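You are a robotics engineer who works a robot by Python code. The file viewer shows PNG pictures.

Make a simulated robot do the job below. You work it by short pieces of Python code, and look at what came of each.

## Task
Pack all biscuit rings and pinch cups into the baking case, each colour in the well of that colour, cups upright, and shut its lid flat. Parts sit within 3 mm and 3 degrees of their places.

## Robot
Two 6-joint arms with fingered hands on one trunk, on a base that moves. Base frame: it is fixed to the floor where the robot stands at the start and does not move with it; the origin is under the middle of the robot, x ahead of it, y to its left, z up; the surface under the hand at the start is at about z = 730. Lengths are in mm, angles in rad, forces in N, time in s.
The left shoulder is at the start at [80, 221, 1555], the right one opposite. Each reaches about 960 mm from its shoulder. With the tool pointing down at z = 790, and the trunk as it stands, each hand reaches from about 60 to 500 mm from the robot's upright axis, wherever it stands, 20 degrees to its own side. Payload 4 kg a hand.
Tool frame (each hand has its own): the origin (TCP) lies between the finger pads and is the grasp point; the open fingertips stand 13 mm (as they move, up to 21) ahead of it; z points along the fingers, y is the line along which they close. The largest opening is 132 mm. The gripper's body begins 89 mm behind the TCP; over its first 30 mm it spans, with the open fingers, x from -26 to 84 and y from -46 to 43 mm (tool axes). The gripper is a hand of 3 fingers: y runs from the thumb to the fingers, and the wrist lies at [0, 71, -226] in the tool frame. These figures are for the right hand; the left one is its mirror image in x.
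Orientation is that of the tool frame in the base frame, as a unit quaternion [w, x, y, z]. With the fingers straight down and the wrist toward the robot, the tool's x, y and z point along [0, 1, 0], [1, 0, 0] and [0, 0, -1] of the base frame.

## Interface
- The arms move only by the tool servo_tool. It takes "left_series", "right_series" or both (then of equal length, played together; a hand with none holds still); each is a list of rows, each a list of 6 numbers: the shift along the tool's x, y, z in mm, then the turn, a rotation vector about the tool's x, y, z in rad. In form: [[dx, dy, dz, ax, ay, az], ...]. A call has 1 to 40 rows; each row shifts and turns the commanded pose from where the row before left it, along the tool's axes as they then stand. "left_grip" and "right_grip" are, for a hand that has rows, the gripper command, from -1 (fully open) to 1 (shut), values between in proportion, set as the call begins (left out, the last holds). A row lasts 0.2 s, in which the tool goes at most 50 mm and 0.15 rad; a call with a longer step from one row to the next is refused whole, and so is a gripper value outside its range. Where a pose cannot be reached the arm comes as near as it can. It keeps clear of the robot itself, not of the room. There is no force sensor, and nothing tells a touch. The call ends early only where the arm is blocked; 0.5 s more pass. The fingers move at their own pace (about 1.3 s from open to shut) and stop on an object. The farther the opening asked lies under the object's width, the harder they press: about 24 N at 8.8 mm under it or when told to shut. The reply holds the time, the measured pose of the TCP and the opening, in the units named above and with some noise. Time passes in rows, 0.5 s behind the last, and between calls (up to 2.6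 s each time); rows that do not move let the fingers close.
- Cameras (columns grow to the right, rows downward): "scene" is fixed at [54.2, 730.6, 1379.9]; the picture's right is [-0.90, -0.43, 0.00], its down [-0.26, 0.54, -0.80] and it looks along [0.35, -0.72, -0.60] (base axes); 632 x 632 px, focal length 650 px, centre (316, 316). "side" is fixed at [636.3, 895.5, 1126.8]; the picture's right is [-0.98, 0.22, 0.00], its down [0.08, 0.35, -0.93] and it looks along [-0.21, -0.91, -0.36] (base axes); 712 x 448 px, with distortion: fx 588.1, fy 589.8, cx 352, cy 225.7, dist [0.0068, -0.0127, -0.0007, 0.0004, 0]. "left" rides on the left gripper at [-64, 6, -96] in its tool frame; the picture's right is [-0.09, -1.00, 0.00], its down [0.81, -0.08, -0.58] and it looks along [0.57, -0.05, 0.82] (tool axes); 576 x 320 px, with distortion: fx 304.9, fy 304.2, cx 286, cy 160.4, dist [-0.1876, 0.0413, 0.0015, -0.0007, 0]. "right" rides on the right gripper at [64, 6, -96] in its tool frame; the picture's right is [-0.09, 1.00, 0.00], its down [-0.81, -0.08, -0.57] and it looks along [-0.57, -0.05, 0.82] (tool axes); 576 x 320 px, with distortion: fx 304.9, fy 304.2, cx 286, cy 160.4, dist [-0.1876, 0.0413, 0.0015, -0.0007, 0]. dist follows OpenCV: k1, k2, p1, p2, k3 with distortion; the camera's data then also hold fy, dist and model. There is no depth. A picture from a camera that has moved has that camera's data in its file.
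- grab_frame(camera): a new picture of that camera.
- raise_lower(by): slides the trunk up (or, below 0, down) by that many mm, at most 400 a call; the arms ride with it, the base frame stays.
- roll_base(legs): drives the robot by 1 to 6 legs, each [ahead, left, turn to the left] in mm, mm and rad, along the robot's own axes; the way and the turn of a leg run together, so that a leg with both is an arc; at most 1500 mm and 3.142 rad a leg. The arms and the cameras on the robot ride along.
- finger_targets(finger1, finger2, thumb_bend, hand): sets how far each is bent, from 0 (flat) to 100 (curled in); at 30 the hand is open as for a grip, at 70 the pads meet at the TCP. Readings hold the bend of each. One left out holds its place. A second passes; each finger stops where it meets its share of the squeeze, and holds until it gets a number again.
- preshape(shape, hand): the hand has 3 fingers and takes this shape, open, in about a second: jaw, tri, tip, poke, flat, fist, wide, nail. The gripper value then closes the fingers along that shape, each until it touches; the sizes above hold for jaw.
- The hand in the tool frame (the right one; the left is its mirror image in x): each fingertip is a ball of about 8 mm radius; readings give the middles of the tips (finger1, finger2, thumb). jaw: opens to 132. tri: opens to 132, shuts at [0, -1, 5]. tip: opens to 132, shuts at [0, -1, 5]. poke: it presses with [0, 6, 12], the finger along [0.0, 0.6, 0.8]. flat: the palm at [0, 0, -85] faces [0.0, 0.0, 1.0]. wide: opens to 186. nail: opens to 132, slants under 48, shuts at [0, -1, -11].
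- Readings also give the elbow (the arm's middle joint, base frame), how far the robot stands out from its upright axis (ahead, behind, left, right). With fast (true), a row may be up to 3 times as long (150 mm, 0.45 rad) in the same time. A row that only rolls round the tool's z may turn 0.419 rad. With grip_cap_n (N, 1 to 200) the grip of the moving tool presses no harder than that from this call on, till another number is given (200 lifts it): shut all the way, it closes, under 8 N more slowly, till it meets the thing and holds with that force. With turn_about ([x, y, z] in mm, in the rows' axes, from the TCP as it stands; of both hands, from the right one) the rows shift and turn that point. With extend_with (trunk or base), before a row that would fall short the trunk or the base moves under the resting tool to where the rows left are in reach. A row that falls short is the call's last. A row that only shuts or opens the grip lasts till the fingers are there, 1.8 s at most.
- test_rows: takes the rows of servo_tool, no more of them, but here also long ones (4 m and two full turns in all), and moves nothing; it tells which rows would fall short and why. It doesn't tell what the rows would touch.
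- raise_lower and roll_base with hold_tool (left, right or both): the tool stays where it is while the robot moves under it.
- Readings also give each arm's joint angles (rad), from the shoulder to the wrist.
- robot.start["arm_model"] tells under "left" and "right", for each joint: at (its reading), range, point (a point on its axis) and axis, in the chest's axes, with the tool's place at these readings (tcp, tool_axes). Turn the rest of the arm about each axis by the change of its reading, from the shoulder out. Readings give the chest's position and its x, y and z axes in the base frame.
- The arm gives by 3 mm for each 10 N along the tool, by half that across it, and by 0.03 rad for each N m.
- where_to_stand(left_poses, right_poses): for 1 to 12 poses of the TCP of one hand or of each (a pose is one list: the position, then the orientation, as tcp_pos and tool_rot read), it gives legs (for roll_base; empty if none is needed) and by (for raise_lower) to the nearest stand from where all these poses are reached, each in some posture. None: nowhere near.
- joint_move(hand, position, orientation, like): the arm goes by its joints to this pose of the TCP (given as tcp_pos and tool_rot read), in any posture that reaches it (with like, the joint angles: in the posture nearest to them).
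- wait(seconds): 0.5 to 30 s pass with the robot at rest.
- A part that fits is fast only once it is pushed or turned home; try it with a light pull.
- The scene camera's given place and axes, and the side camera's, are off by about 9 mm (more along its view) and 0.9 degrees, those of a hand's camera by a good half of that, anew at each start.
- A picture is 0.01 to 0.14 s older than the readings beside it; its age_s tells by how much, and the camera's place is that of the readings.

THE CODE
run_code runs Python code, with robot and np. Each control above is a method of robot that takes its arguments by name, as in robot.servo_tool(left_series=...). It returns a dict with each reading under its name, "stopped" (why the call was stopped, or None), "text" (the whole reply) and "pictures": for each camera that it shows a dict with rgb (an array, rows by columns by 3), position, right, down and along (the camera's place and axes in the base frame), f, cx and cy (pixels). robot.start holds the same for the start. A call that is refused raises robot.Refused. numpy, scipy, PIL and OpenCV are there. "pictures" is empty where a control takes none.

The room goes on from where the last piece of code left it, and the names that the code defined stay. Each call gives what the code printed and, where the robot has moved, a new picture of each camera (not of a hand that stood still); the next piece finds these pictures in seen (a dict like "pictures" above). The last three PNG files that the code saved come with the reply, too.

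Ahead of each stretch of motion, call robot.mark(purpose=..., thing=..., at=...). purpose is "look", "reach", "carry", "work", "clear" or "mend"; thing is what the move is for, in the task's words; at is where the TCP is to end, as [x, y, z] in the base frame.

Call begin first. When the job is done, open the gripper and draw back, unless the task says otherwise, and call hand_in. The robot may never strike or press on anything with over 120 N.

Request:
begin()

```text
The code runs in /workdir/runs/start0.
clock: 0.0
left_tcp_pos: [600.7, 220.4, 939.3]
left_tool_rot: [0.0, 0.707, 0.708, 0.0]
left_opening: 131.9
left_shape: jaw
left_bend: [30.0, 30.0, 30.0]
left_fingertips: [[-12.1, 74.1, 4.5], [12.3, 74.0, 4.6], [-0.3, -74.4, 4.0]]
left_joint angles: [0.0, 0.679, 0.0, 0.648, 0.0, -2.023, 0.0]
left_elbow: [344.4, 220.0, 1287.8]
right_tcp_pos: [584.1, -346.8, 941.1]
right_tool_rot: [-0.001, 0.707, 0.707, -0.001]
right_opening: 131.9
right_shape: jaw
right_bend: [30.0, 30.0, 30.0]
right_fingertips: [[11.0, 73.3, 5.3], [-12.2, 74.2, 4.5], [-0.1, -74.8, 3.9]]
right_joint angles: [0.216, 0.665, 0.0, 0.677, -0.154, -2.023, -0.236]
right_elbow: [334.4, -273.5, 1285.1]
trunk travel left (down, up): [-808.0, 32.0]
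robot x, y, heading: [-0.3, -1.2, 0.001]
stands out: [727.0, 290.0, 292.0, 394.0]
chest position: [4.4, -1.2, 1554.0]
chest axes: [[1.0, 0.0, -0.0035], [0.0, 1.0, 0.0003], [0.0035, -0.0003, 1.0]]
at 0 s; pictures: scene, right, left, side
```

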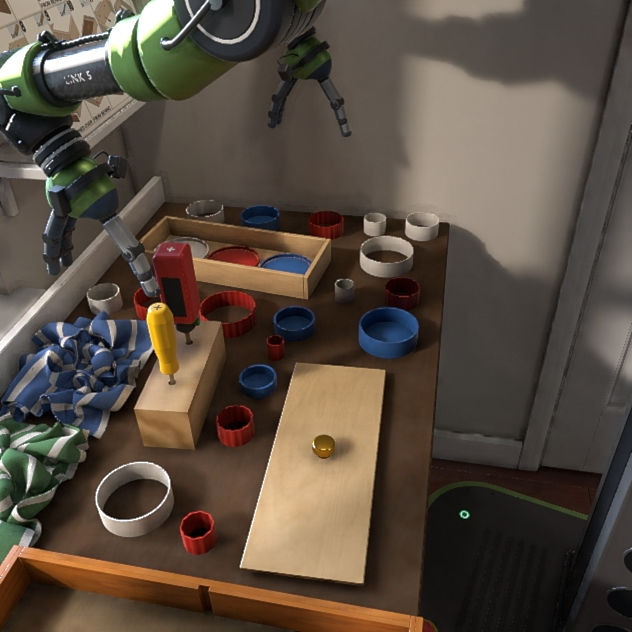

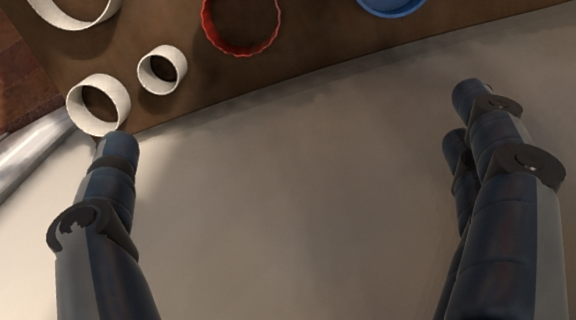

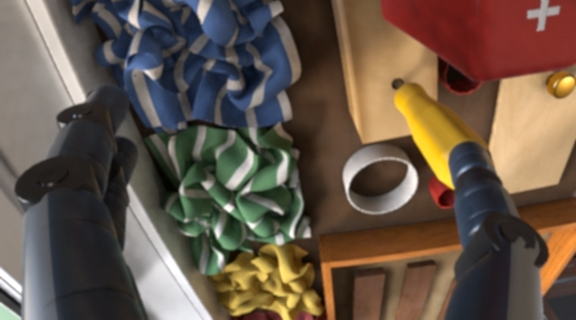

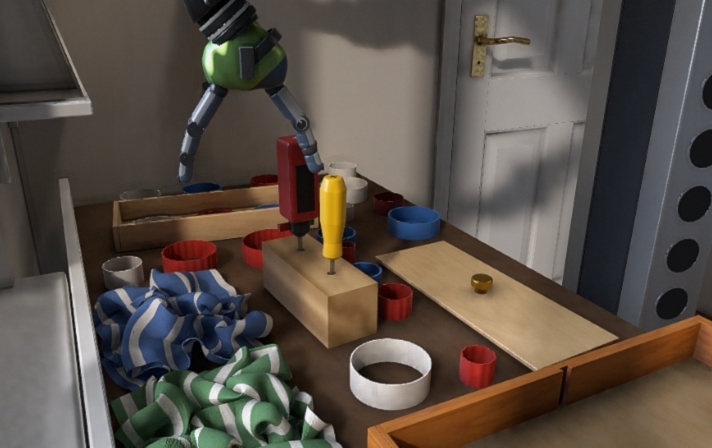

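```python
import cv2, numpy as np
from PIL import Image
st=robot.start
print(st.keys())
P=st['pictures']
for k,v in P.items():
    print(k,{a:(b if a!='rgb' else b.shape) for a,b in v.items()})
print(st['arm_model'])
def save(img,name,crop=None,s=1):
    im=img
    if crop: im=im[crop[1]:crop[3],crop[0]:crop[2]]
    im=cv2.resize(im,None,fx=s,fy=s,interpolation=cv2.INTER_CUBIC)
    Image.fromarray(im).save(name)
save(P['scene']['rgb'],'a.png',(70,170,470,420),4)
save(P['scene']['rgb'],'b.png',(70,340,470,600),4)
save(P['side']['rgb'],'c.png',(70,130,520,430),3)
```

```text
dict_keys(['stopped', 'text', 'clock', 'left_tcp_pos', 'left_tool_rot', 'left_opening', 'left_shape', 'left_bend', 'left_fingertips', 'left_joint angles', 'left_elbow', 'right_tcp_pos', 'right_tool_rot', 'right_opening', 'right_shape', 'right_bend', 'right_fingertips', 'right_joint angles', 'right_elbow', 'trunk travel left (down, up)', 'robot x, y, heading', 'stands out', 'chest position', 'chest axes', 'pictures', 'arm_model'])
scene {'position': array([  54.2,  730.6, 1379.9]), 'right': array([-0.9026, -0.4304,  0.    ]), 'down': array([-0.2568,  0.5387, -0.8024]), 'along': array([ 0.3453, -0.7243, -0.5968]), 'f': 649.9, 'cx': 316.0, 'cy': 316.0, 'age_s': 0.09, 'rgb': (632, 632, 3)}
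right {'position': array([ 590.3, -284.1, 1036.5]), 'right': array([ 0.9958, -0.0912, -0.0013]), 'down': array([-0.0739, -0.8142,  0.576 ]), 'along': array([-0.0536, -0.5734, -0.8175]), 'f': 304.9, 'cx': 286.0, 'cy': 160.4, 'fy': 304.2, 'dist': array([-0.1876,  0.0413,  0.0015, -0.0007,  0.    ]), 'model': 'radial', 'age_s': 0.101, 'rgb': (320, 576, 3)}
left {'position': array([ 605.2,  157.1, 1035.5]), 'right': array([-9.957e-01, -9.290e-02,  5.000e-04]), 'down': array([-0.0757,  0.8144,  0.5754]), 'along': array([-0.0539,  0.5729, -0.8179]), 'f': 304.9, 'cx': 286.0, 'cy': 160.4, 'fy': 304.2, 'dist': array([-0.1876,  0.0413,  0.0015, -0.0007,  0.    ]), 'model': 'radial', 'age_s': 0.099, 'rgb': (320, 576, 3)}
side {'position': array([ 636.3,  895.5, 1126.8]), 'right': array([-0.9751,  0.2216,  0.    ]), 'down': array([ 0.0796,  0.3502, -0.9333]), 'along': array([-0.2068, -0.9101, -0.3591]), 'f': 588.1, 'cx': 352.0, 'cy': 225.7, 'fy': 589.8, 'dist': array([ 0.0068, -0.0127, -0.0007,  0.0004,  0.    ]), 'model': 'radial', 'age_s': 0.081, 'rgb': (448, 712, 3)}
{'left': {'at': [0.0, 0.67928, 0.0, 0.64787, 0.0, -2.02336, 0.0], 'range': [[-1.8675, 1.8675], [-1.15192, 2.16421], [0.0, 0.0], [0.03491, 2.56563], [-2.86234, 2.86234], [-2.00713, 2.00713], [-3.00197, 3.00197]], 'point': [[74.1, 221.4, 103.9], [74.5, 221.4, 0.3], [145.5, 221.3, -86.9], [340.5, 221.3, -266.6], [437.8, 221.3, -329.5], [663.7, 221.2, -384.9], [619.0, 221.2, -438.7]], 'axis': [[-0.0035, 0.0003, 1.0], [0.0, -1.0, 0.0003], [0.0, 0.0, 0.0], [0.0, -1.0, 0.0003], [-0.9713, 0.0001, 0.2379], [0.0, -1.0, 0.0003], [0.6386, 0.0002, 0.7695]], 'slides': [False, False, False, False, False, False, False], 'tcp': [594.2, 221.2, -610.9], 'tool_axes': [[0.0, 1.0, -0.0003], [1.0, 0.0, 0.0054], [0.0054, -0.0003, -1.0]]}, 'right':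 {'at': [0.21677, 0.66532, 0.0, 0.67771, -0.15376, -2.02231, -0.2351], 'range': [[-1.8675, 1.8675], [-1.15192, 2.16421], [0.0, 0.0], [0.03491, 2.56563], [-2.86234, 2.86234], [-2.00713, 2.00713], [-3.00197, 3.00197]], 'point': [[74.1, -220.3, 104.1], [74.5, -220.3, 0.5], [142.6, -235.3, -87.8], [330.7, -276.6, -270.2], [426.6, -297.7, -331.5], [648.1, -346.5, -383.3], [603.4, -346.5, -437.2]], 'axis': [[0.0035, -0.0003, -1.0], [-0.2151, -0.9766, -0.0004], [0.0, 0.0, 0.0], [-0.2151, -0.9766, -0.0004], [0.9521, -0.2096, -0.2225], [-0.1793, -0.9725, 0.1489], [-0.6383, -0.0002, -0.7698]], 'slides': [False, False, False, False, False, False, False], 'tcp': [578.7, -346.5, -609.3], 'tool_axes': [[0.0, 1.0, -0.0003], [1.0, 0.0, 0.0059], [0.0059, -0.0003, -1.0]]}}
at 0 s; pictures: a.png, b.png, c.png
```

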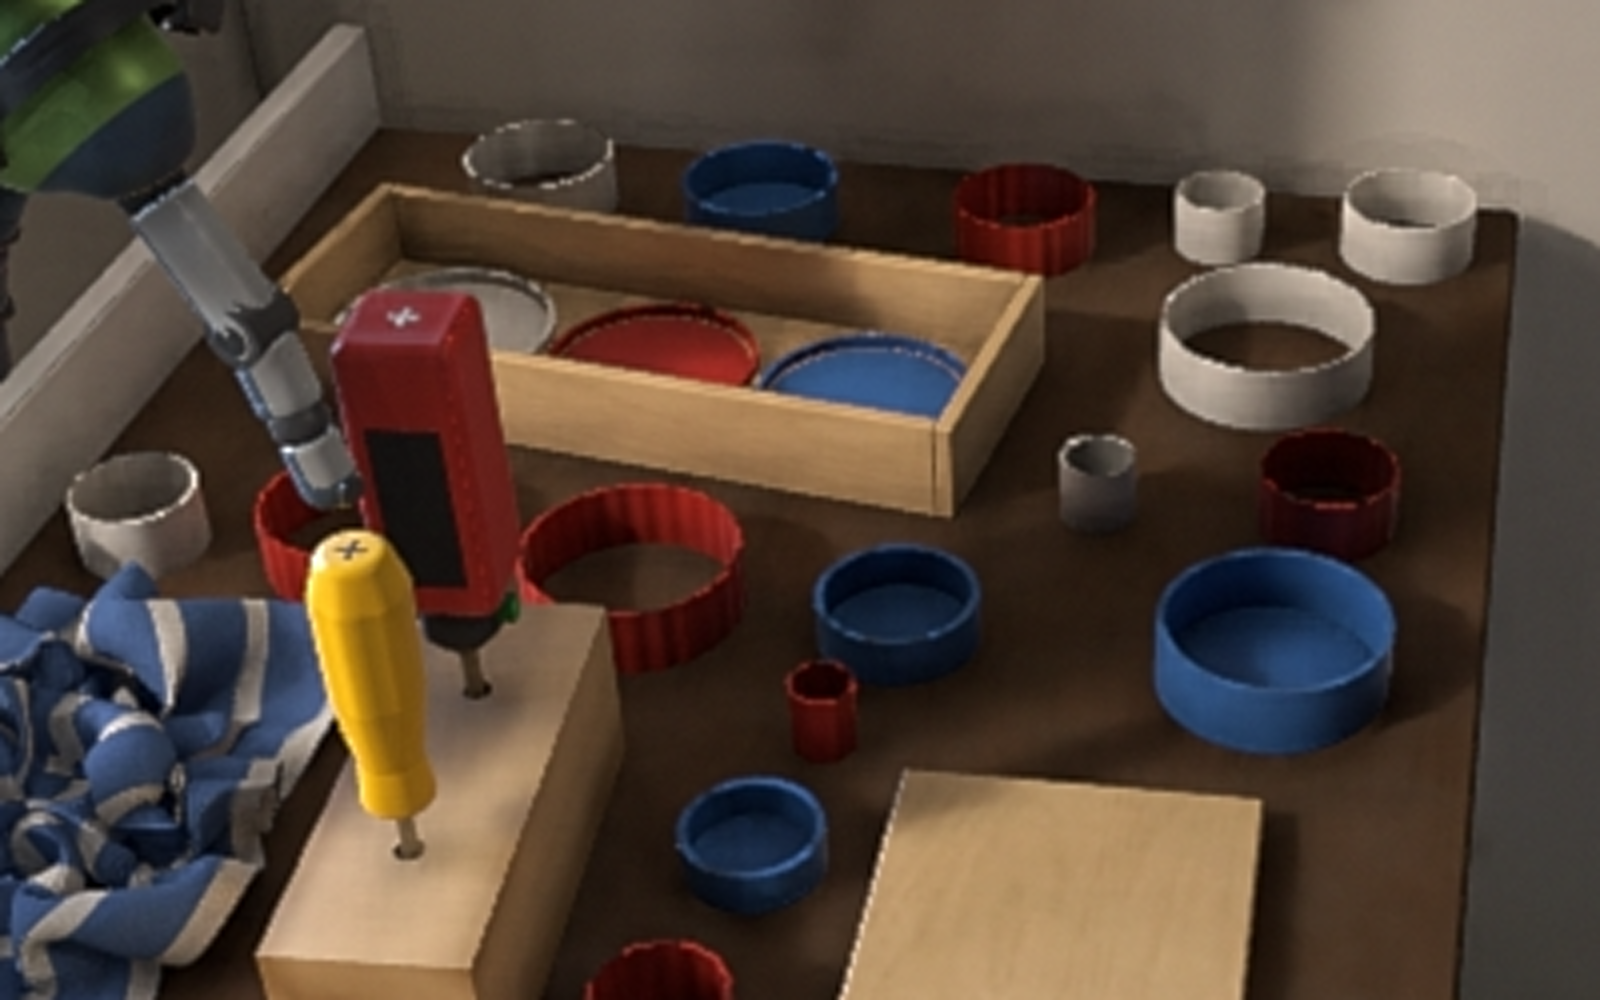

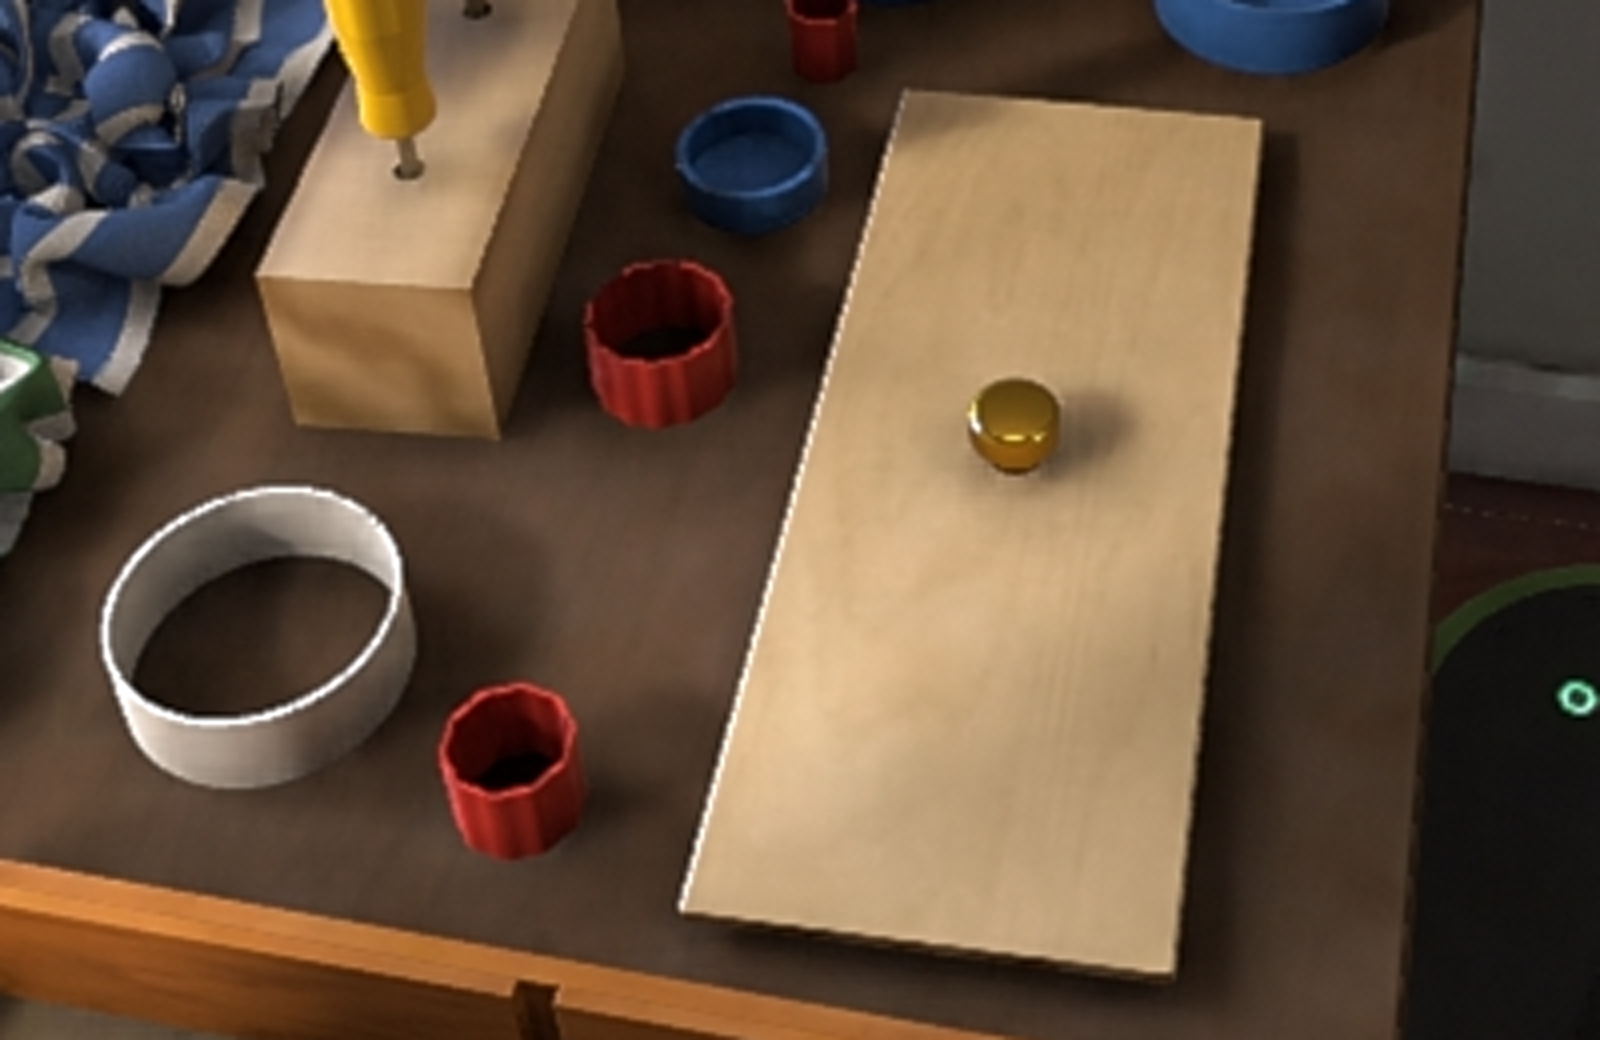

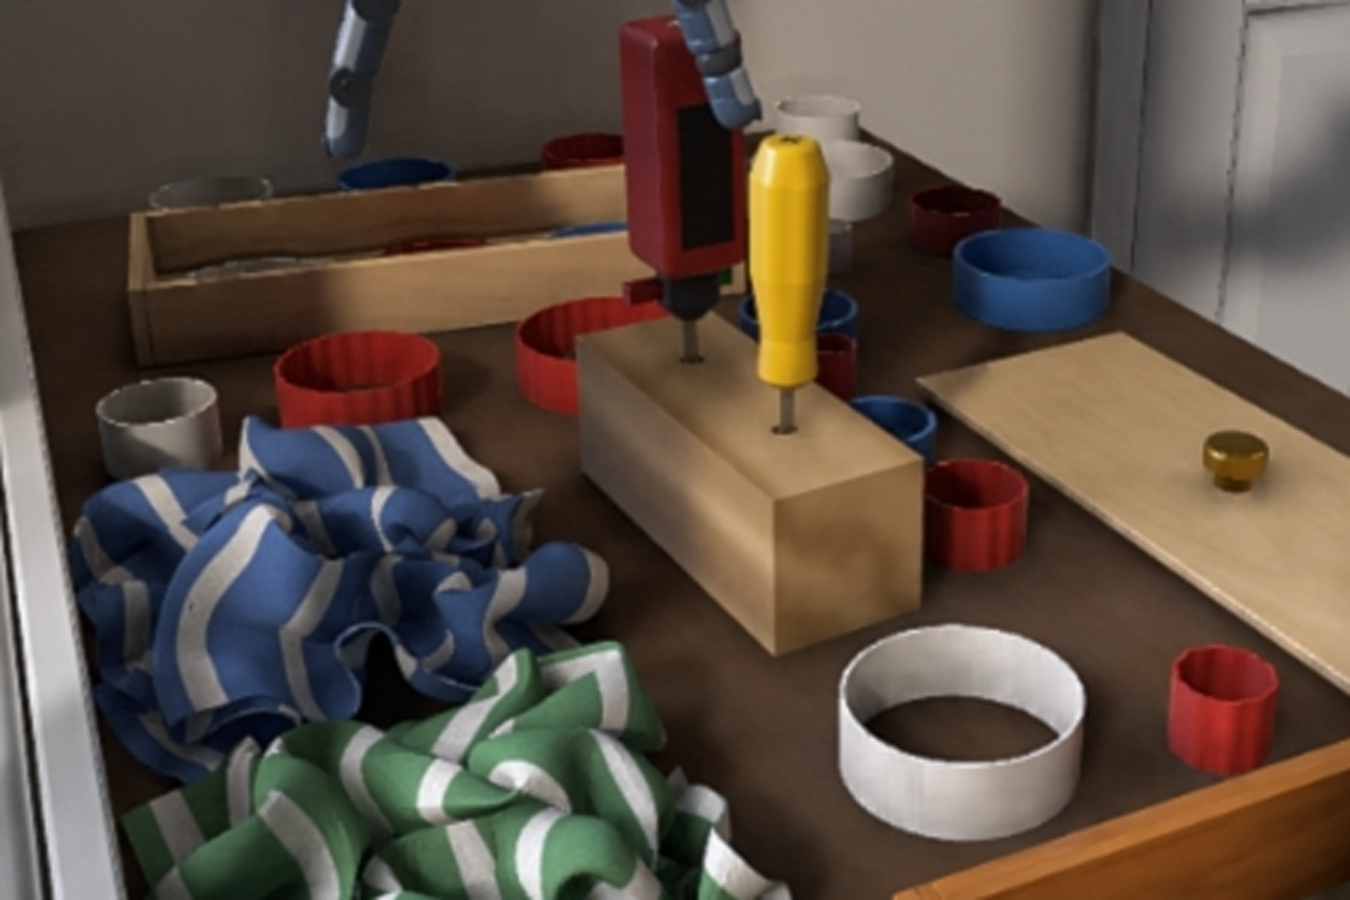

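```python
from scipy.spatial.transform import Rotation as Rot
from scipy.optimize import least_squares
def camR(c): return np.array([c['right'],c['down'],c['along']],float)
def camK(c): return np.array([[c['f'],0,c['cx']],[0,c.get('fy',c['f']),c['cy']],[0,0,1.]])
def camD(c): return np.array(c.get('dist',np.zeros(5)),float)
def proj(c,X):
    X=np.atleast_2d(np.array(X,float))
    q=(X-c['position'])@camR(c).T
    x=q[:,0]/q[:,2]; y=q[:,1]/q[:,2]
    k1,k2,p1,p2,k3=camD(c); r2=x*x+y*y
    f=1+k1*r2+k2*r2**2+k3*r2**3
    xd=x*f+2*p1*x*y+p2*(r2+2*x*x); yd=y*f+p1*(r2+2*y*y)+2*p2*x*y
    return np.c_[c['f']*xd+c['cx'],c.get('fy',c['f'])*yd+c['cy']]
def ray(c,uv):
    uv=np.atleast_2d(np.array(uv,float))
    n=cv2.undistortPointsIter(uv.reshape(-1,1,2),camK(c),camD(c),None,None,(3,50,1e-9)).reshape(-1,2)
    d=np.c_[n,np.ones(len(n))]@camR(c)
    return d/np.linalg.norm(d,axis=1)[:,None]
def onz(c,uv,z):
    d=ray(c,uv); t=(z-c['position'][2])/d[:,2]
    return c['position']+d*t[:,None]
def tri(obs):
    A=np.zeros((3,3));b=np.zeros(3)
    for c,uv in obs:
        d=ray(c,uv)[0];M=np.eye(3)-np.outer(d,d);A+=M;b+=M@c['position']
    X=np.linalg.solve(A,b)
    return X,[np.round(proj(c,X)[0]-uv,1) for c,uv in obs]
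S=P['scene'];D=P['side']
def a(u,v): return (70+(u+.5)/4-.5,170+(v+.5)/4-.5)
def b(u,v): return (70+(u+.5)/4-.5,340+(v+.5)/4-.5)
def c_(u,v): return (70+(u+.5)/3-.5,130+(v+.5)/3-.5)
pairs={'block near bot R':(b(499,438),c_(919,608)),'block near bot L':(b(297,424),c_(776,655)),
'block top near R':(b(472,288),c_(922,459)),'block top near L':(b(258,274),c_(776,498)),
'lid far L':(b(905,90),c_(917,380)),'lid far R':(b(1262,120),c_(1122,332)),
'knob top':(b(1015,405),c_(1236,445)),'yellow top':(a(349,549),c_(790,141)),
'hole1':(b(408,171),c_(784,429)),'hole2':(b(477,10),c_(691,358)),
'case far L top':(a(386,185),c_(131,213)),'white big rim':(b(253,606),c_(962,697)),'red small rim':(b(510,738),c_(1224,674)),
'blue big rim':(a(1275,618),c_(1031,255))}
for k,(p,q) in pairs.items():
    X,r=tri([(S,p),(D,q)]);print(k,X.round(1),r)
```

```text
block near bot R [457.7 264.3 723.1] [array([-0.6, -4.3]), array([2.7, 3.7])]
block near bot L [523.9 287.  722.4] [array([-0.8, -5. ]), array([3.2, 4.5])]
block top near R [457.8 265.6 794.5] [array([-0.9, -4.6]), array([2.8, 3.9])]
block top near L [523.2 289.8 795.6] [array([-1.1, -5.3]), array([3.3, 4.8])]
lid far L [406.5  65.1 739. ] [array([-0.7, -3.1]), array([1.7, 2.5])]
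lid far R [276.5  26.6 740.6] [array([-0.4, -2.1]), array([1.1, 1.5])]
knob top [292.2 210.7 759.6] [array([-0.3, -2.2]), array([1.2, 1.6])]
yellow top [505.9 235.3 924.4] [array([-1.6, -5.2]), array([2.9, 4.7])]
hole1 [508.5 229.5 795.8] [array([-1.1, -5. ]), array([3. , 4.4])]
hole2 [536.6 148.7 796.8] [array([-1.3, -5. ]), array([3. , 4.4])]
case far L top [ 830.3 -191.9  774.2] [array([-2.1, -5.2]), array([3.6, 5.1])]
white big rim [470.2 370.4 750.2] [array([-0.5, -4.9]), array([3.1, 4.3])]
red small rim [371.8 379.  752.9] [array([-0.3, -3.8]), array([2.4, 3. ])]
blue big rim [303.8 -56.8 759.5] [array([-0.5, -2.1]), array([1. , 1.5])]
at 0 s; pictures: none, as the robot has not moved
```

```python
def qR(q): return Rot.from_quat([q[1],q[2],q[3],q[0]]).as_matrix()
def tips(r,h): return np.array(r[h+'_tcp_pos'])+np.array(r[h+'_fingertips'])@qR(r[h+'_tool_rot']).T
for h in ('left','right'):
    T=tips(st,h);print(h,T.round(1));print(proj(S,T).round(1),proj(D,T).round(1),proj(P[h],T).round(1))
save(P['right']['rgb'],'a.png',None,3)
save(P['left']['rgb'],'b.png',None,3)
im=np.hstack([cv2.resize(S['rgb'][60:160,250:370],None,fx=6,fy=6,interpolation=cv2.INTER_CUBIC),cv2.resize(S['rgb'][210:310,30:170],None,fx=6,fy=6,interpolation=cv2.INTER_CUBIC)])
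im2=cv2.resize(D['rgb'][110:210,120:380],None,fx=6,fy=6,interpolation=cv2.INTER_CUBIC)
Image.fromarray(np.vstack([im,im2])).save('c.png')
```

```text
left [[674.8 208.4 934.8]
 [674.7 232.8 934.7]
 [526.3 220.  935.3]]
[[ 62.  252.7]
 [ 48.6 261.7]
 [148.  283.8]] [[189.3 175.5]
 [188.8 181.5]
 [316.7 170.1]] [[ 94.3 105.4]
 [108.  156.8]
 [455.9 159.5]]
right [[ 657.4 -335.8  935.6]
 [ 658.3 -359.   936.4]
 [ 509.3 -346.9  937.4]]
[[271.4 121.5]
 [276.7 117.2]
 [344.7 130.9]] [[206.3 100.6]
 [205.9  98.4]
 [279.3  96.3]] [[470.9 106.6]
 [461.4 156.6]
 [110.1 160.7]]
at 0 s; pictures: a.png, b.png, c.png
```

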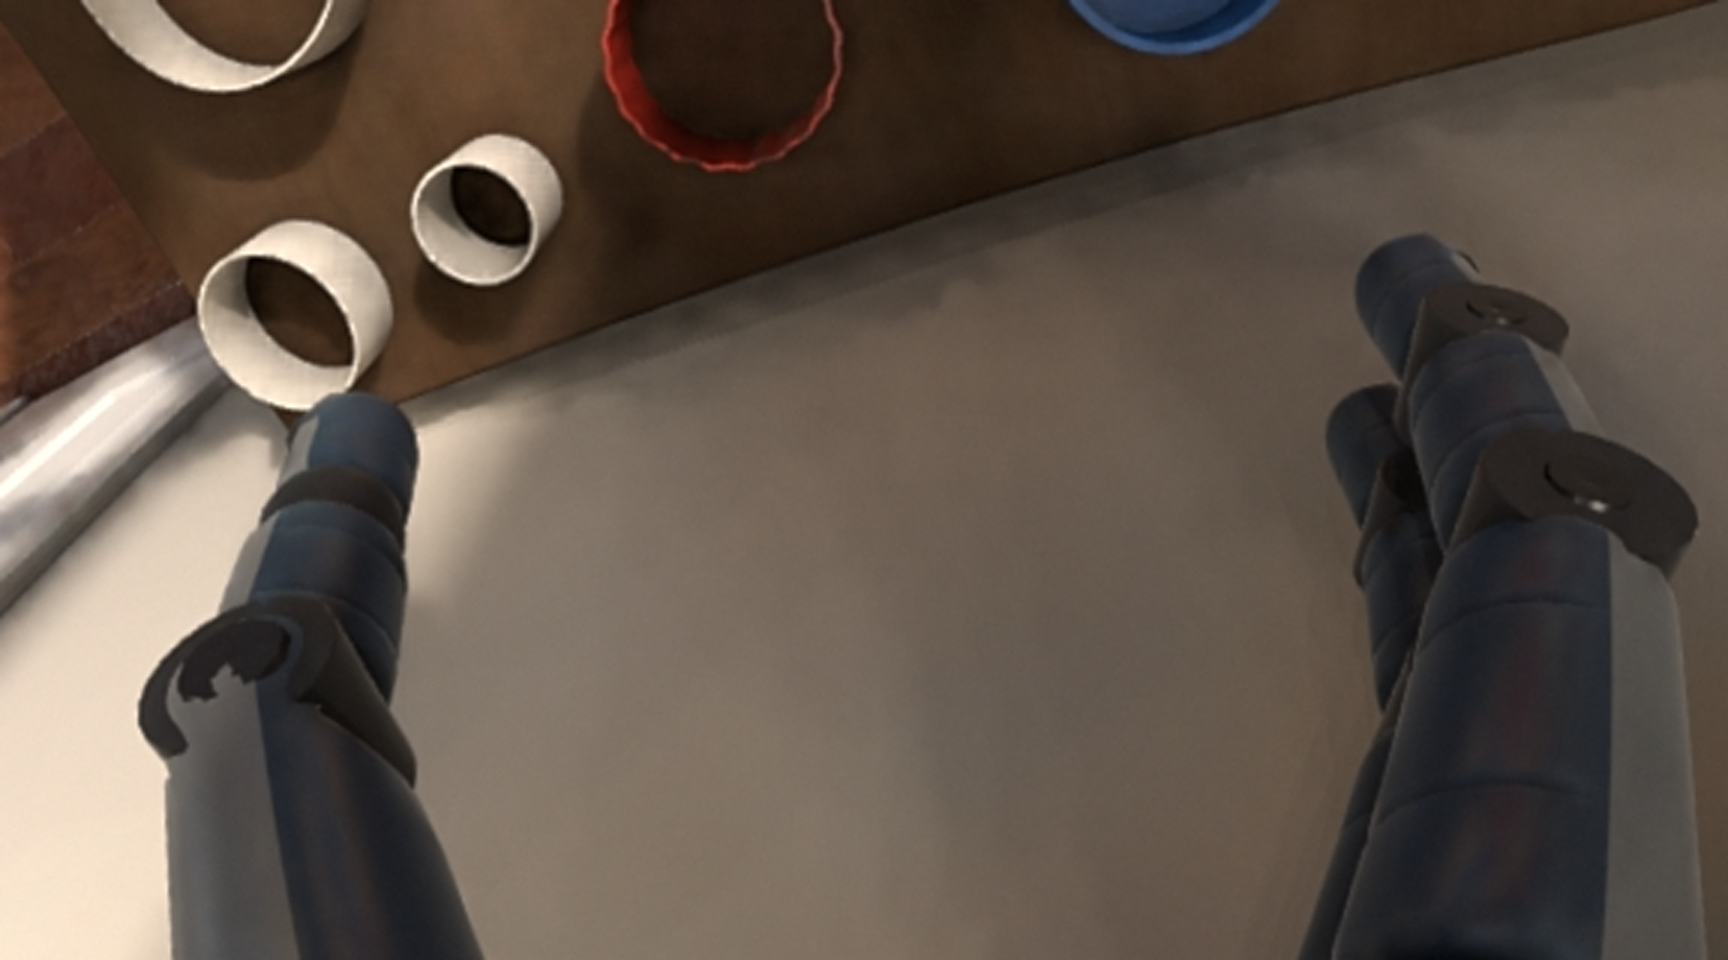

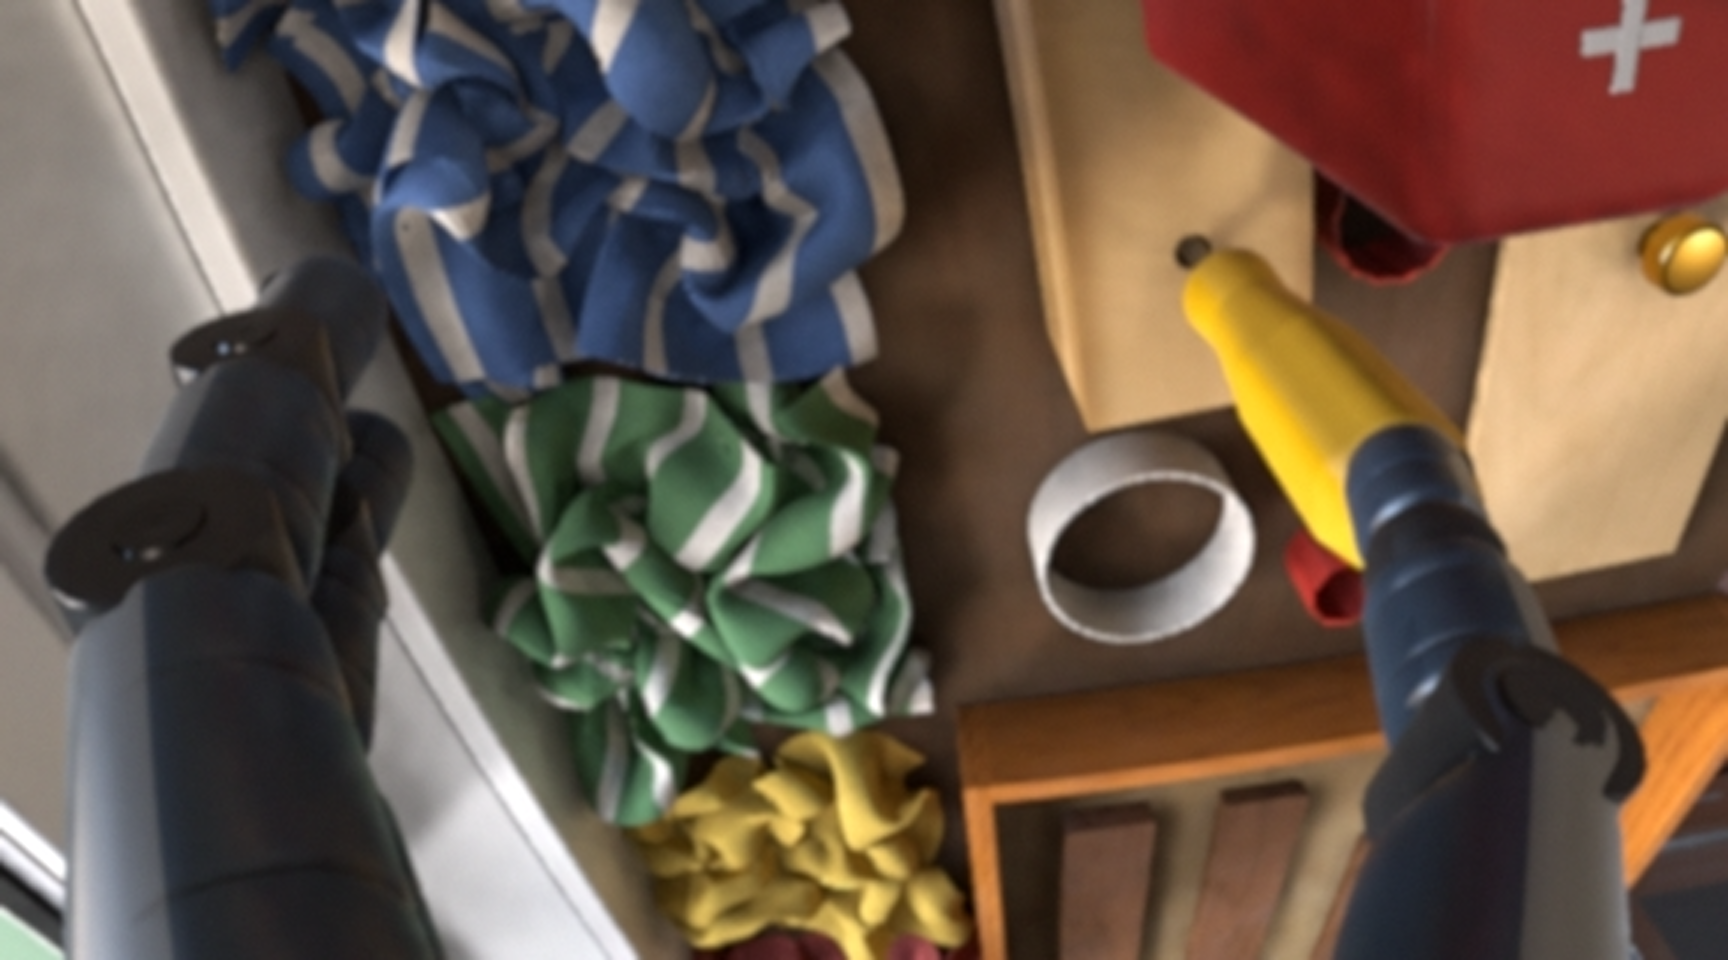

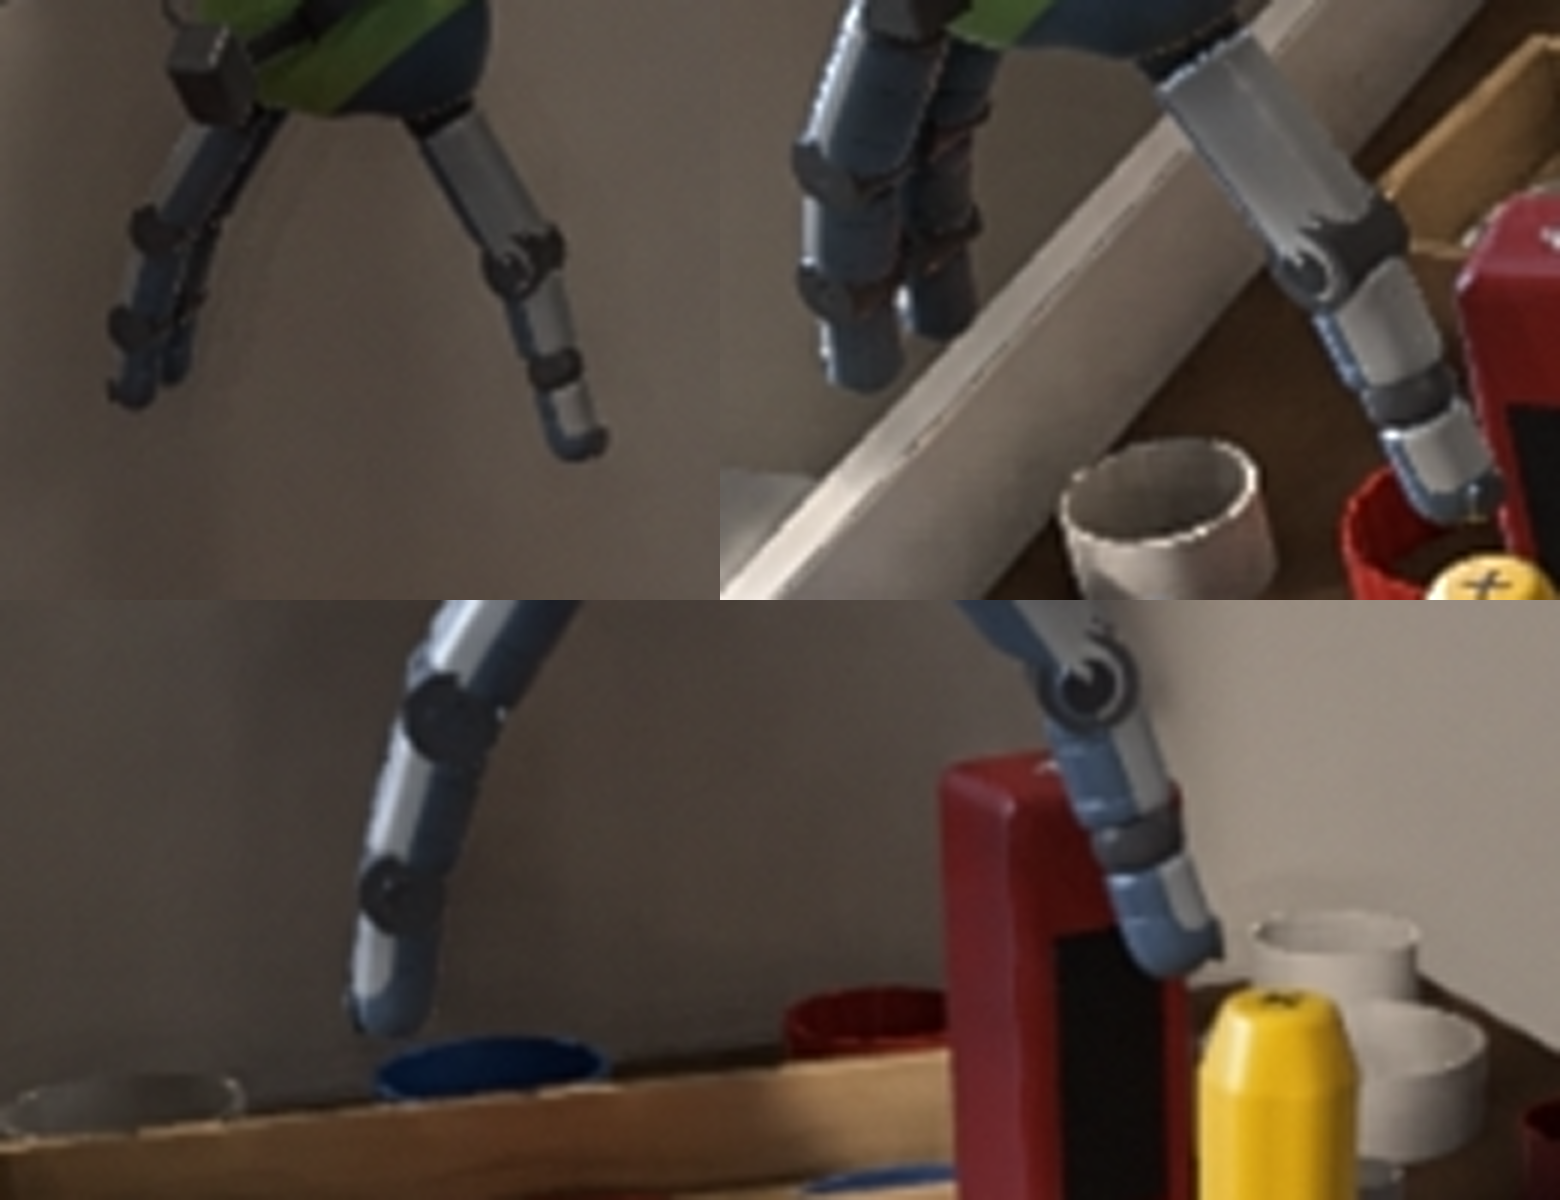

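```python
def corr(c,p):
    c2=dict(c);R=camR(c)
    c2['position']=np.array(c['position'])+R.T@p[:3]
    R2=Rot.from_rotvec(p[3:6]).as_matrix().T@R
    c2['right'],c2['down'],c2['along']=R2
    return c2
def h3(u,v): return ((u+.5)/3-.5,(v+.5)/3-.5)
TL=tips(st,'left');TR=tips(st,'right')
known=[('scene',TR[0],(271.75,124.1)),('scene',TR[1],(278.25,120.4)),('scene',TR[2],(345.25,132.4)),
('scene',TL[0],(66.25,260.9)),('scene',TL[1],(53.25,268.75)),('scene',TL[2],(151.25,289.9)),
('side',TL[1],(184.9,176.25)),('side',TL[2],(314.1,165.4)),
('right',TR[0],h3(1415,293)),('right',TR[1],h3(1375,437)),('right',TR[2],h3(357,452)),
('left',TL[0],h3(325,315)),('left',TL[1],h3(362,462)),('left',TL[2],h3(1408,485))]
feat={k:{'scene':p,'side':q} for k,(p,q) in pairs.items()}
feat['block top near L']['left']=h3(1091,432)
feat['hole1']['left']=h3(1194,251)
feat['knob top']['left']=h3(1695,257)
feat['white big rim']['left']=h3(1149,556)
feat['red top']={'scene':a(403,317),'left':h3(1630,42)}
feat['lid near R']={'scene':b(1174,974),'left':h3(1676,550)}
feat['w far small']={'scene':a(1220,190),'right':h3(475,224)}
feat['w far right']={'scene':a(1409,199),'right':h3(280,332),'side':c_(817,107)}
feat['r far']={'scene':a(1025,194),'right':h3(724,52)}
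names=list(feat);cams=['scene','side','left','right']
X0=np.array([tri([(P[c],uv) for c,uv in feat[k].items()])[0] for k in names])
def res(x):
    C={c:corr(P[c],x[6*i:6*i+6]) for i,c in enumerate(cams)};X=x[24:].reshape(-1,3);r=[]
    for c,Xk,uv in known: r+=list((proj(C[c],Xk)[0]-uv)/(0.8 if c in('scene','side') else 2.5))
    for k,Xk in zip(names,X):
        for c,uv in feat[k].items(): r+=list((proj(C[c],Xk)[0]-uv)/0.6)
    for i,c in enumerate(cams):
        s=1 if i<2 else .55
        r+=list(x[6*i:6*i+6]/(np.array([5,5,8,.009,.009,.009])*s))
    for k in('block near bot R','block near bot L'): r.append((X[names.index(k),2]-730)/3)
    return np.array(r)
sol=least_squares(res,np.r_[np.zeros(24),X0.ravel()],x_scale='jac',loss='soft_l1')
CP={c:sol.x[6*i:6*i+6] for i,c in enumerate(cams)}
for c in cams: print(c,CP[c][:3].round(1),np.degrees(CP[c][3:]).round(2))
C={c:corr(P[c],CP[c]) for c in cams}
for k,Xk in zip(names,sol.x[24:].reshape(-1,3)): print(k,Xk.round(1),[np.round(proj(C[c],Xk)[0]-uv,1) for c,uv in feat[k].items()])
for c,Xk,uv in known: print(c,(proj(C[c],Xk)[0]-uv).round(1))
```

```text
scene [ 5.7 -0.8 -1.5] [ 0.11 -0.71  1.25]
side [3.1 3.2 6.6] [-0.12 -0.05 -0.31]
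left [-5.5  0.3 -0.3] [-0.03 -0.03  0.01]
right [-1.8  4.3 -3.3] [-0.13 -0.09 -0.05]
block near bot R [460.7 273.4 730.3] [array([ 0., -0.]), array([0. , 0.1])]
block near bot L [525.9 296.3 730.9] [array([0., 0.]), array([-0.,  0.])]
block top near R [460.5 272.3 799.1] [array([-0. , -0.1]), array([0.1, 0.1])]
block top near L [525.7 296.8 801.2] [array([-0.4, -0. ]), array([-0.4,  0.2]), array([ 0.8, -0.1])]
lid far L [409.5  74.2 742.8] [array([0. , 0.2]), array([-0.1, -0.2])]
lid far R [280.8  36.2 743. ] [array([-0., -0.]), array([0., 0.])]
knob top [296.9 218.9 763.2] [array([-0.2,  0.7]), array([-0.2, -0.3]), array([ 0.2, -0.1])]
yellow top [507.5 237.4 925.5] [array([0. , 0.2]), array([-0.1, -0.1])]
hole1 [510.4 236.1 800.5] [array([ 0.1, -0.2]), array([0.1, 0.1]), array([-0.1,  0. ])]
hole2 [538.2 155.2 800.7] [array([-0.1, -0.2]), array([0.1, 0.2])]
case far L top [ 831.2 -188.5  776.4] [array([-0.1, -0.1]), array([0.1, 0.1])]
white big rim [473.1 378.2 758. ] [array([ 0.2, -0.1]), array([0.1, 0. ]), array([-0.3,  0.1])]
red small rim [376.4 386.3 759.3] [array([-0., -0.]), array([0., 0.])]
blue big rim [307.4 -47.8 760.8] [array([0., 0.]), array([-0., -0.])]
red top [539.1 157.1 956.1] [array([ 0.1, -0.1]), array([-0.,  0.])]
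lid near R [182.5 366.1 742.8] [array([ 0.2, -0.1]), array([-0.2,  0.1])]
w far small [ 454.5 -368.2  762.4] [array([ 0.1, -0.1]), array([ 0., -0.])]
w far right [ 365.3 -397.1  761.1] [array([0.1, 0.1]), array([-0., -0.]), array([-0.1, -0.1])]
r far [ 544.2 -325.6  762.2] [array([-0.7,  0.1]), array([-0.2,  0.1])]
scene [0.7 0.5]
scene [-0.6 -0.2]
scene [ 0.3 -0.2]
scene [-0.1 -0.4]
scene [-0.2  0.9]
scene [ 0.4 -0.4]
side [ 0.3 -0.2]
side [0.5 0. ]
right [-1.1 -0.4]
right [3.4 1. ]
right [-0.3 -0.3]
left [-0.6 -0.5]
left [-0.3  2.4]
left [-2.1 -2.6]
at 0 s; pictures: none, as the robot has not moved
```

```python
Sc=C['scene'];Dc=C['side']
init={'W_farleft':(a,463,616,152),'B_far':(a,683,840,175),'R_far':(a,954,1096,194),'W_farsmall':(a,1175,1266,190),'W_farright':(a,1342,1476,199),
'W_big2':(a,1160,1375,318),'W_tiny':(a,1059,1137,454),'R_dark':(a,1260,1400,467),'B_big':(a,1155,1395,618),'B_med':(a,814,981,594),'R_tiny':(a,786,858,681),
'B_small':(a,677,828,826),'R_big':(a,518,744,549),'R_left':(a,254,440,515),'W_left':(a,67,203,488),'R_med':(b,584,734,310),'W_big':(b,103,403,606),'R_small':(b,441,579,738)}
th=np.linspace(0,2*np.pi,120,endpoint=False)
def circ(x,y,z,r,t=th): return np.c_[x+r*np.cos(t),y+r*np.sin(t),np.full(len(t),z)]
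parts={}
for k,(f,u0,u1,v) in init.items():
    z={'B_far':757,'B_med':753,'B_small':749}.get(k,760)
    p0=f(u0,v);p1=f(u1,v)
    X=onz(Sc,[(p0[0]+p1[0])/2,p0[1]],z)[0]
    def rr(p):
        q=proj(Sc,circ(p[0],p[1],z,p[2]));return [q[:,0].min()-p0[0],q[:,0].max()-p1[0],(q[:,1].min()+q[:,1].max())/2-p0[1]]
    s=least_squares(rr,[X[0],X[1],30]).x
    parts[k]=dict(x=s[0],y=s[1],z=z,r=s[2])
for k in sorted(parts,key=lambda k:(k[0],parts[k]['r'])): p=parts[k];print(k,round(p['x'],1),round(p['y'],1),'D',round(2*p['r'],1))
for k,uv,z in [('case FL',a(386,185),776),('case FR',a(1044,277),776),('case NR',a(949,430),776),('case NRb',a(950,516),730),('lid NL',b(681,910),743),
 ('tab FR',a(1519,212),730),('tab FL',a(381,129),730),('tab R',b(1400,1030),730),('wellB',a(868,385),740),('wellR',a(655,352),740),('wellW',a(447,313),740),('tray',b(0,866),780)]:
    print(k,onz(Sc,uv,z)[0].round(1))
print(tri([(Dc,c_(131,290)),(Sc,a(247,322))]))
def topview(c,z,x0=100,x1=950,y0=-500,y1=500,s=1.4):
    xs=np.arange(x1,x0,-1/s);ys=np.arange(y1,y0,-1/s)
    Xg,Yg=np.meshgrid(xs,ys,indexing='ij')
    uv=proj(c,np.c_[Xg.ravel(),Yg.ravel(),np.full(Xg.size,z)]).astype(np.float32)
    return cv2.remap(c['rgb'],uv[:,0].reshape(Xg.shape),uv[:,1].reshape(Xg.shape),cv2.INTER_CUBIC)
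im=topview(Sc,760).copy()
for x in range(100,951,100): cv2.line(im,(0,int((950-x)*1.4)),(20,int((950-x)*1.4)),(255,255,0));cv2.putText(im,str(x),(22,int((950-x)*1.4)),0,.5,(255,255,0))
for y in range(-400,501,100): cv2.putText(im,'|'+str(y),(int((500-y)*1.4),15),0,.5,(255,255,0))
for k,p in parts.items():
    cc=(int((500-p['y'])*1.4),int((950-p['x'])*1.4));cv2.circle(im,cc,int(p['r']*1.4),(0,255,0));cv2.putText(im,k,(cc[0]-30,cc[1]),0,.45,(255,255,255))
Image.fromarray(im).save('a.png')
```

```text
B_small 443.5 130.0 D 55.0
B_med 456.4 -12.9 D 67.7
B_far 681.8 -302.9 D 80.9
B_big 308.6 -50.4 D 94.0
R_tiny 452.9 57.4 D 27.6
R_small 376.3 386.3 D 38.6
R_med 424.9 224.5 D 49.9
R_dark 323.4 -158.4 D 59.2
R_far 545.3 -331.1 D 71.6
R_left 690.6 37.8 D 77.2
R_big 567.2 10.7 D 92.8
W_tiny 417.8 -128.4 D 33.5
W_farsmall 456.0 -372.4 D 45.6
W_left 787.3 58.0 D 56.8
W_farright 366.3 -399.9 D 66.1
W_farleft 799.3 -275.5 D 79.6
W_big 472.9 377.7 D 87.4
W_big2 391.2 -265.0 D 99.3
case FL [ 831.1 -188.7  776. ]
case FR [ 490.  -232.5  776. ]
case NR [473.7 -98.1 776. ]
case NRb [475.5 -99.3 730. ]
lid NL [311.5 404.3 743. ]
tab FR [ 324.8 -462.   730. ]
tab FL [ 933.1 -312.5  730. ]
tab R [124.8 349.1 730. ]
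wellB [ 550.3 -166.8  740. ]
wellR [ 657.2 -153.2  740. ]
wellW [ 770.2 -144.7  740. ]
tray [465.9 486.2 780. ]
(array([811.91941807, -53.79076291, 775.93715468]), [array([0.3, 0.4]), array([-0.1, -0.4])])
at 0 s; pictures: a.png
```

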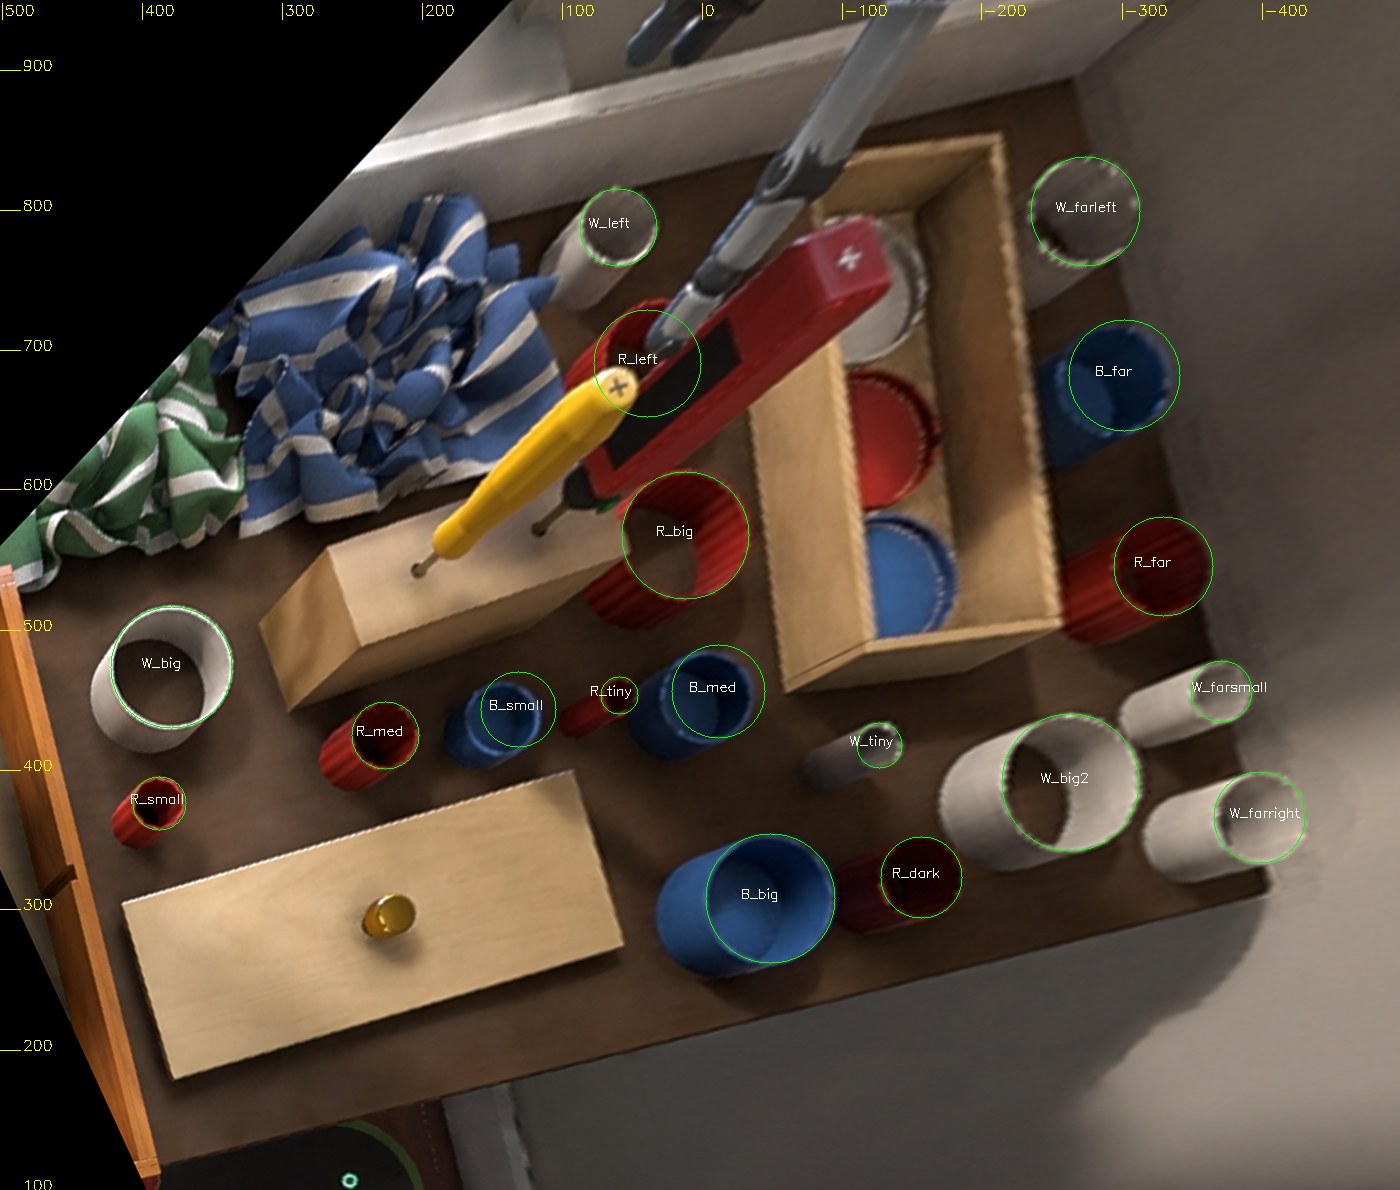

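```python
save(S['rgb'],'a.png',(380,330,632,560),5)
save(S['rgb'],'b.png',(0,0,400,250),4)
for uv in [h3(0,412),h3(195,305),h3(0,612),h3(225,378)]:
    print(onz(C['right'],uv,0)[0].round(0),onz(C['right'],uv,100)[0].round(0))
for uv in [h3(420,402),h3(1000,195),h3(1700,3),h3(0,22),h3(195,300)]:
    print('table edge',onz(C['right'],uv,730)[0].round(0))
for uv in [(436,457),(515,467),(436,432),(515,440)]:
    print('scene floor',onz(Sc,uv,0)[0].round(0),onz(Sc,uv,100)[0].round(0))
```

```text
[-824. -758.    0.] [-689. -713.  100.]
[-356. -641.    0.] [-266. -607.  100.]
[-1157. -1173.     0.] [ -989. -1088.   100.]
[-363. -756.    0.] [-271. -711.  100.]
table edge [ 391. -449.  730.]
table edge [ 627. -387.  730.]
table edge [ 886. -322.  730.]
table edge [ 276. -272.  730.]
table edge [ 307. -390.  730.]
scene floor [ 296. -485.    0.] [ 279. -398.  100.]
scene floor [  93. -538.    0.] [  90. -446.  100.]
scene floor [ 324. -575.    0.] [ 304. -481.  100.]
scene floor [ 113. -635.    0.] [ 108. -537.  100.]
at 0 s; pictures: a.png, b.png
```

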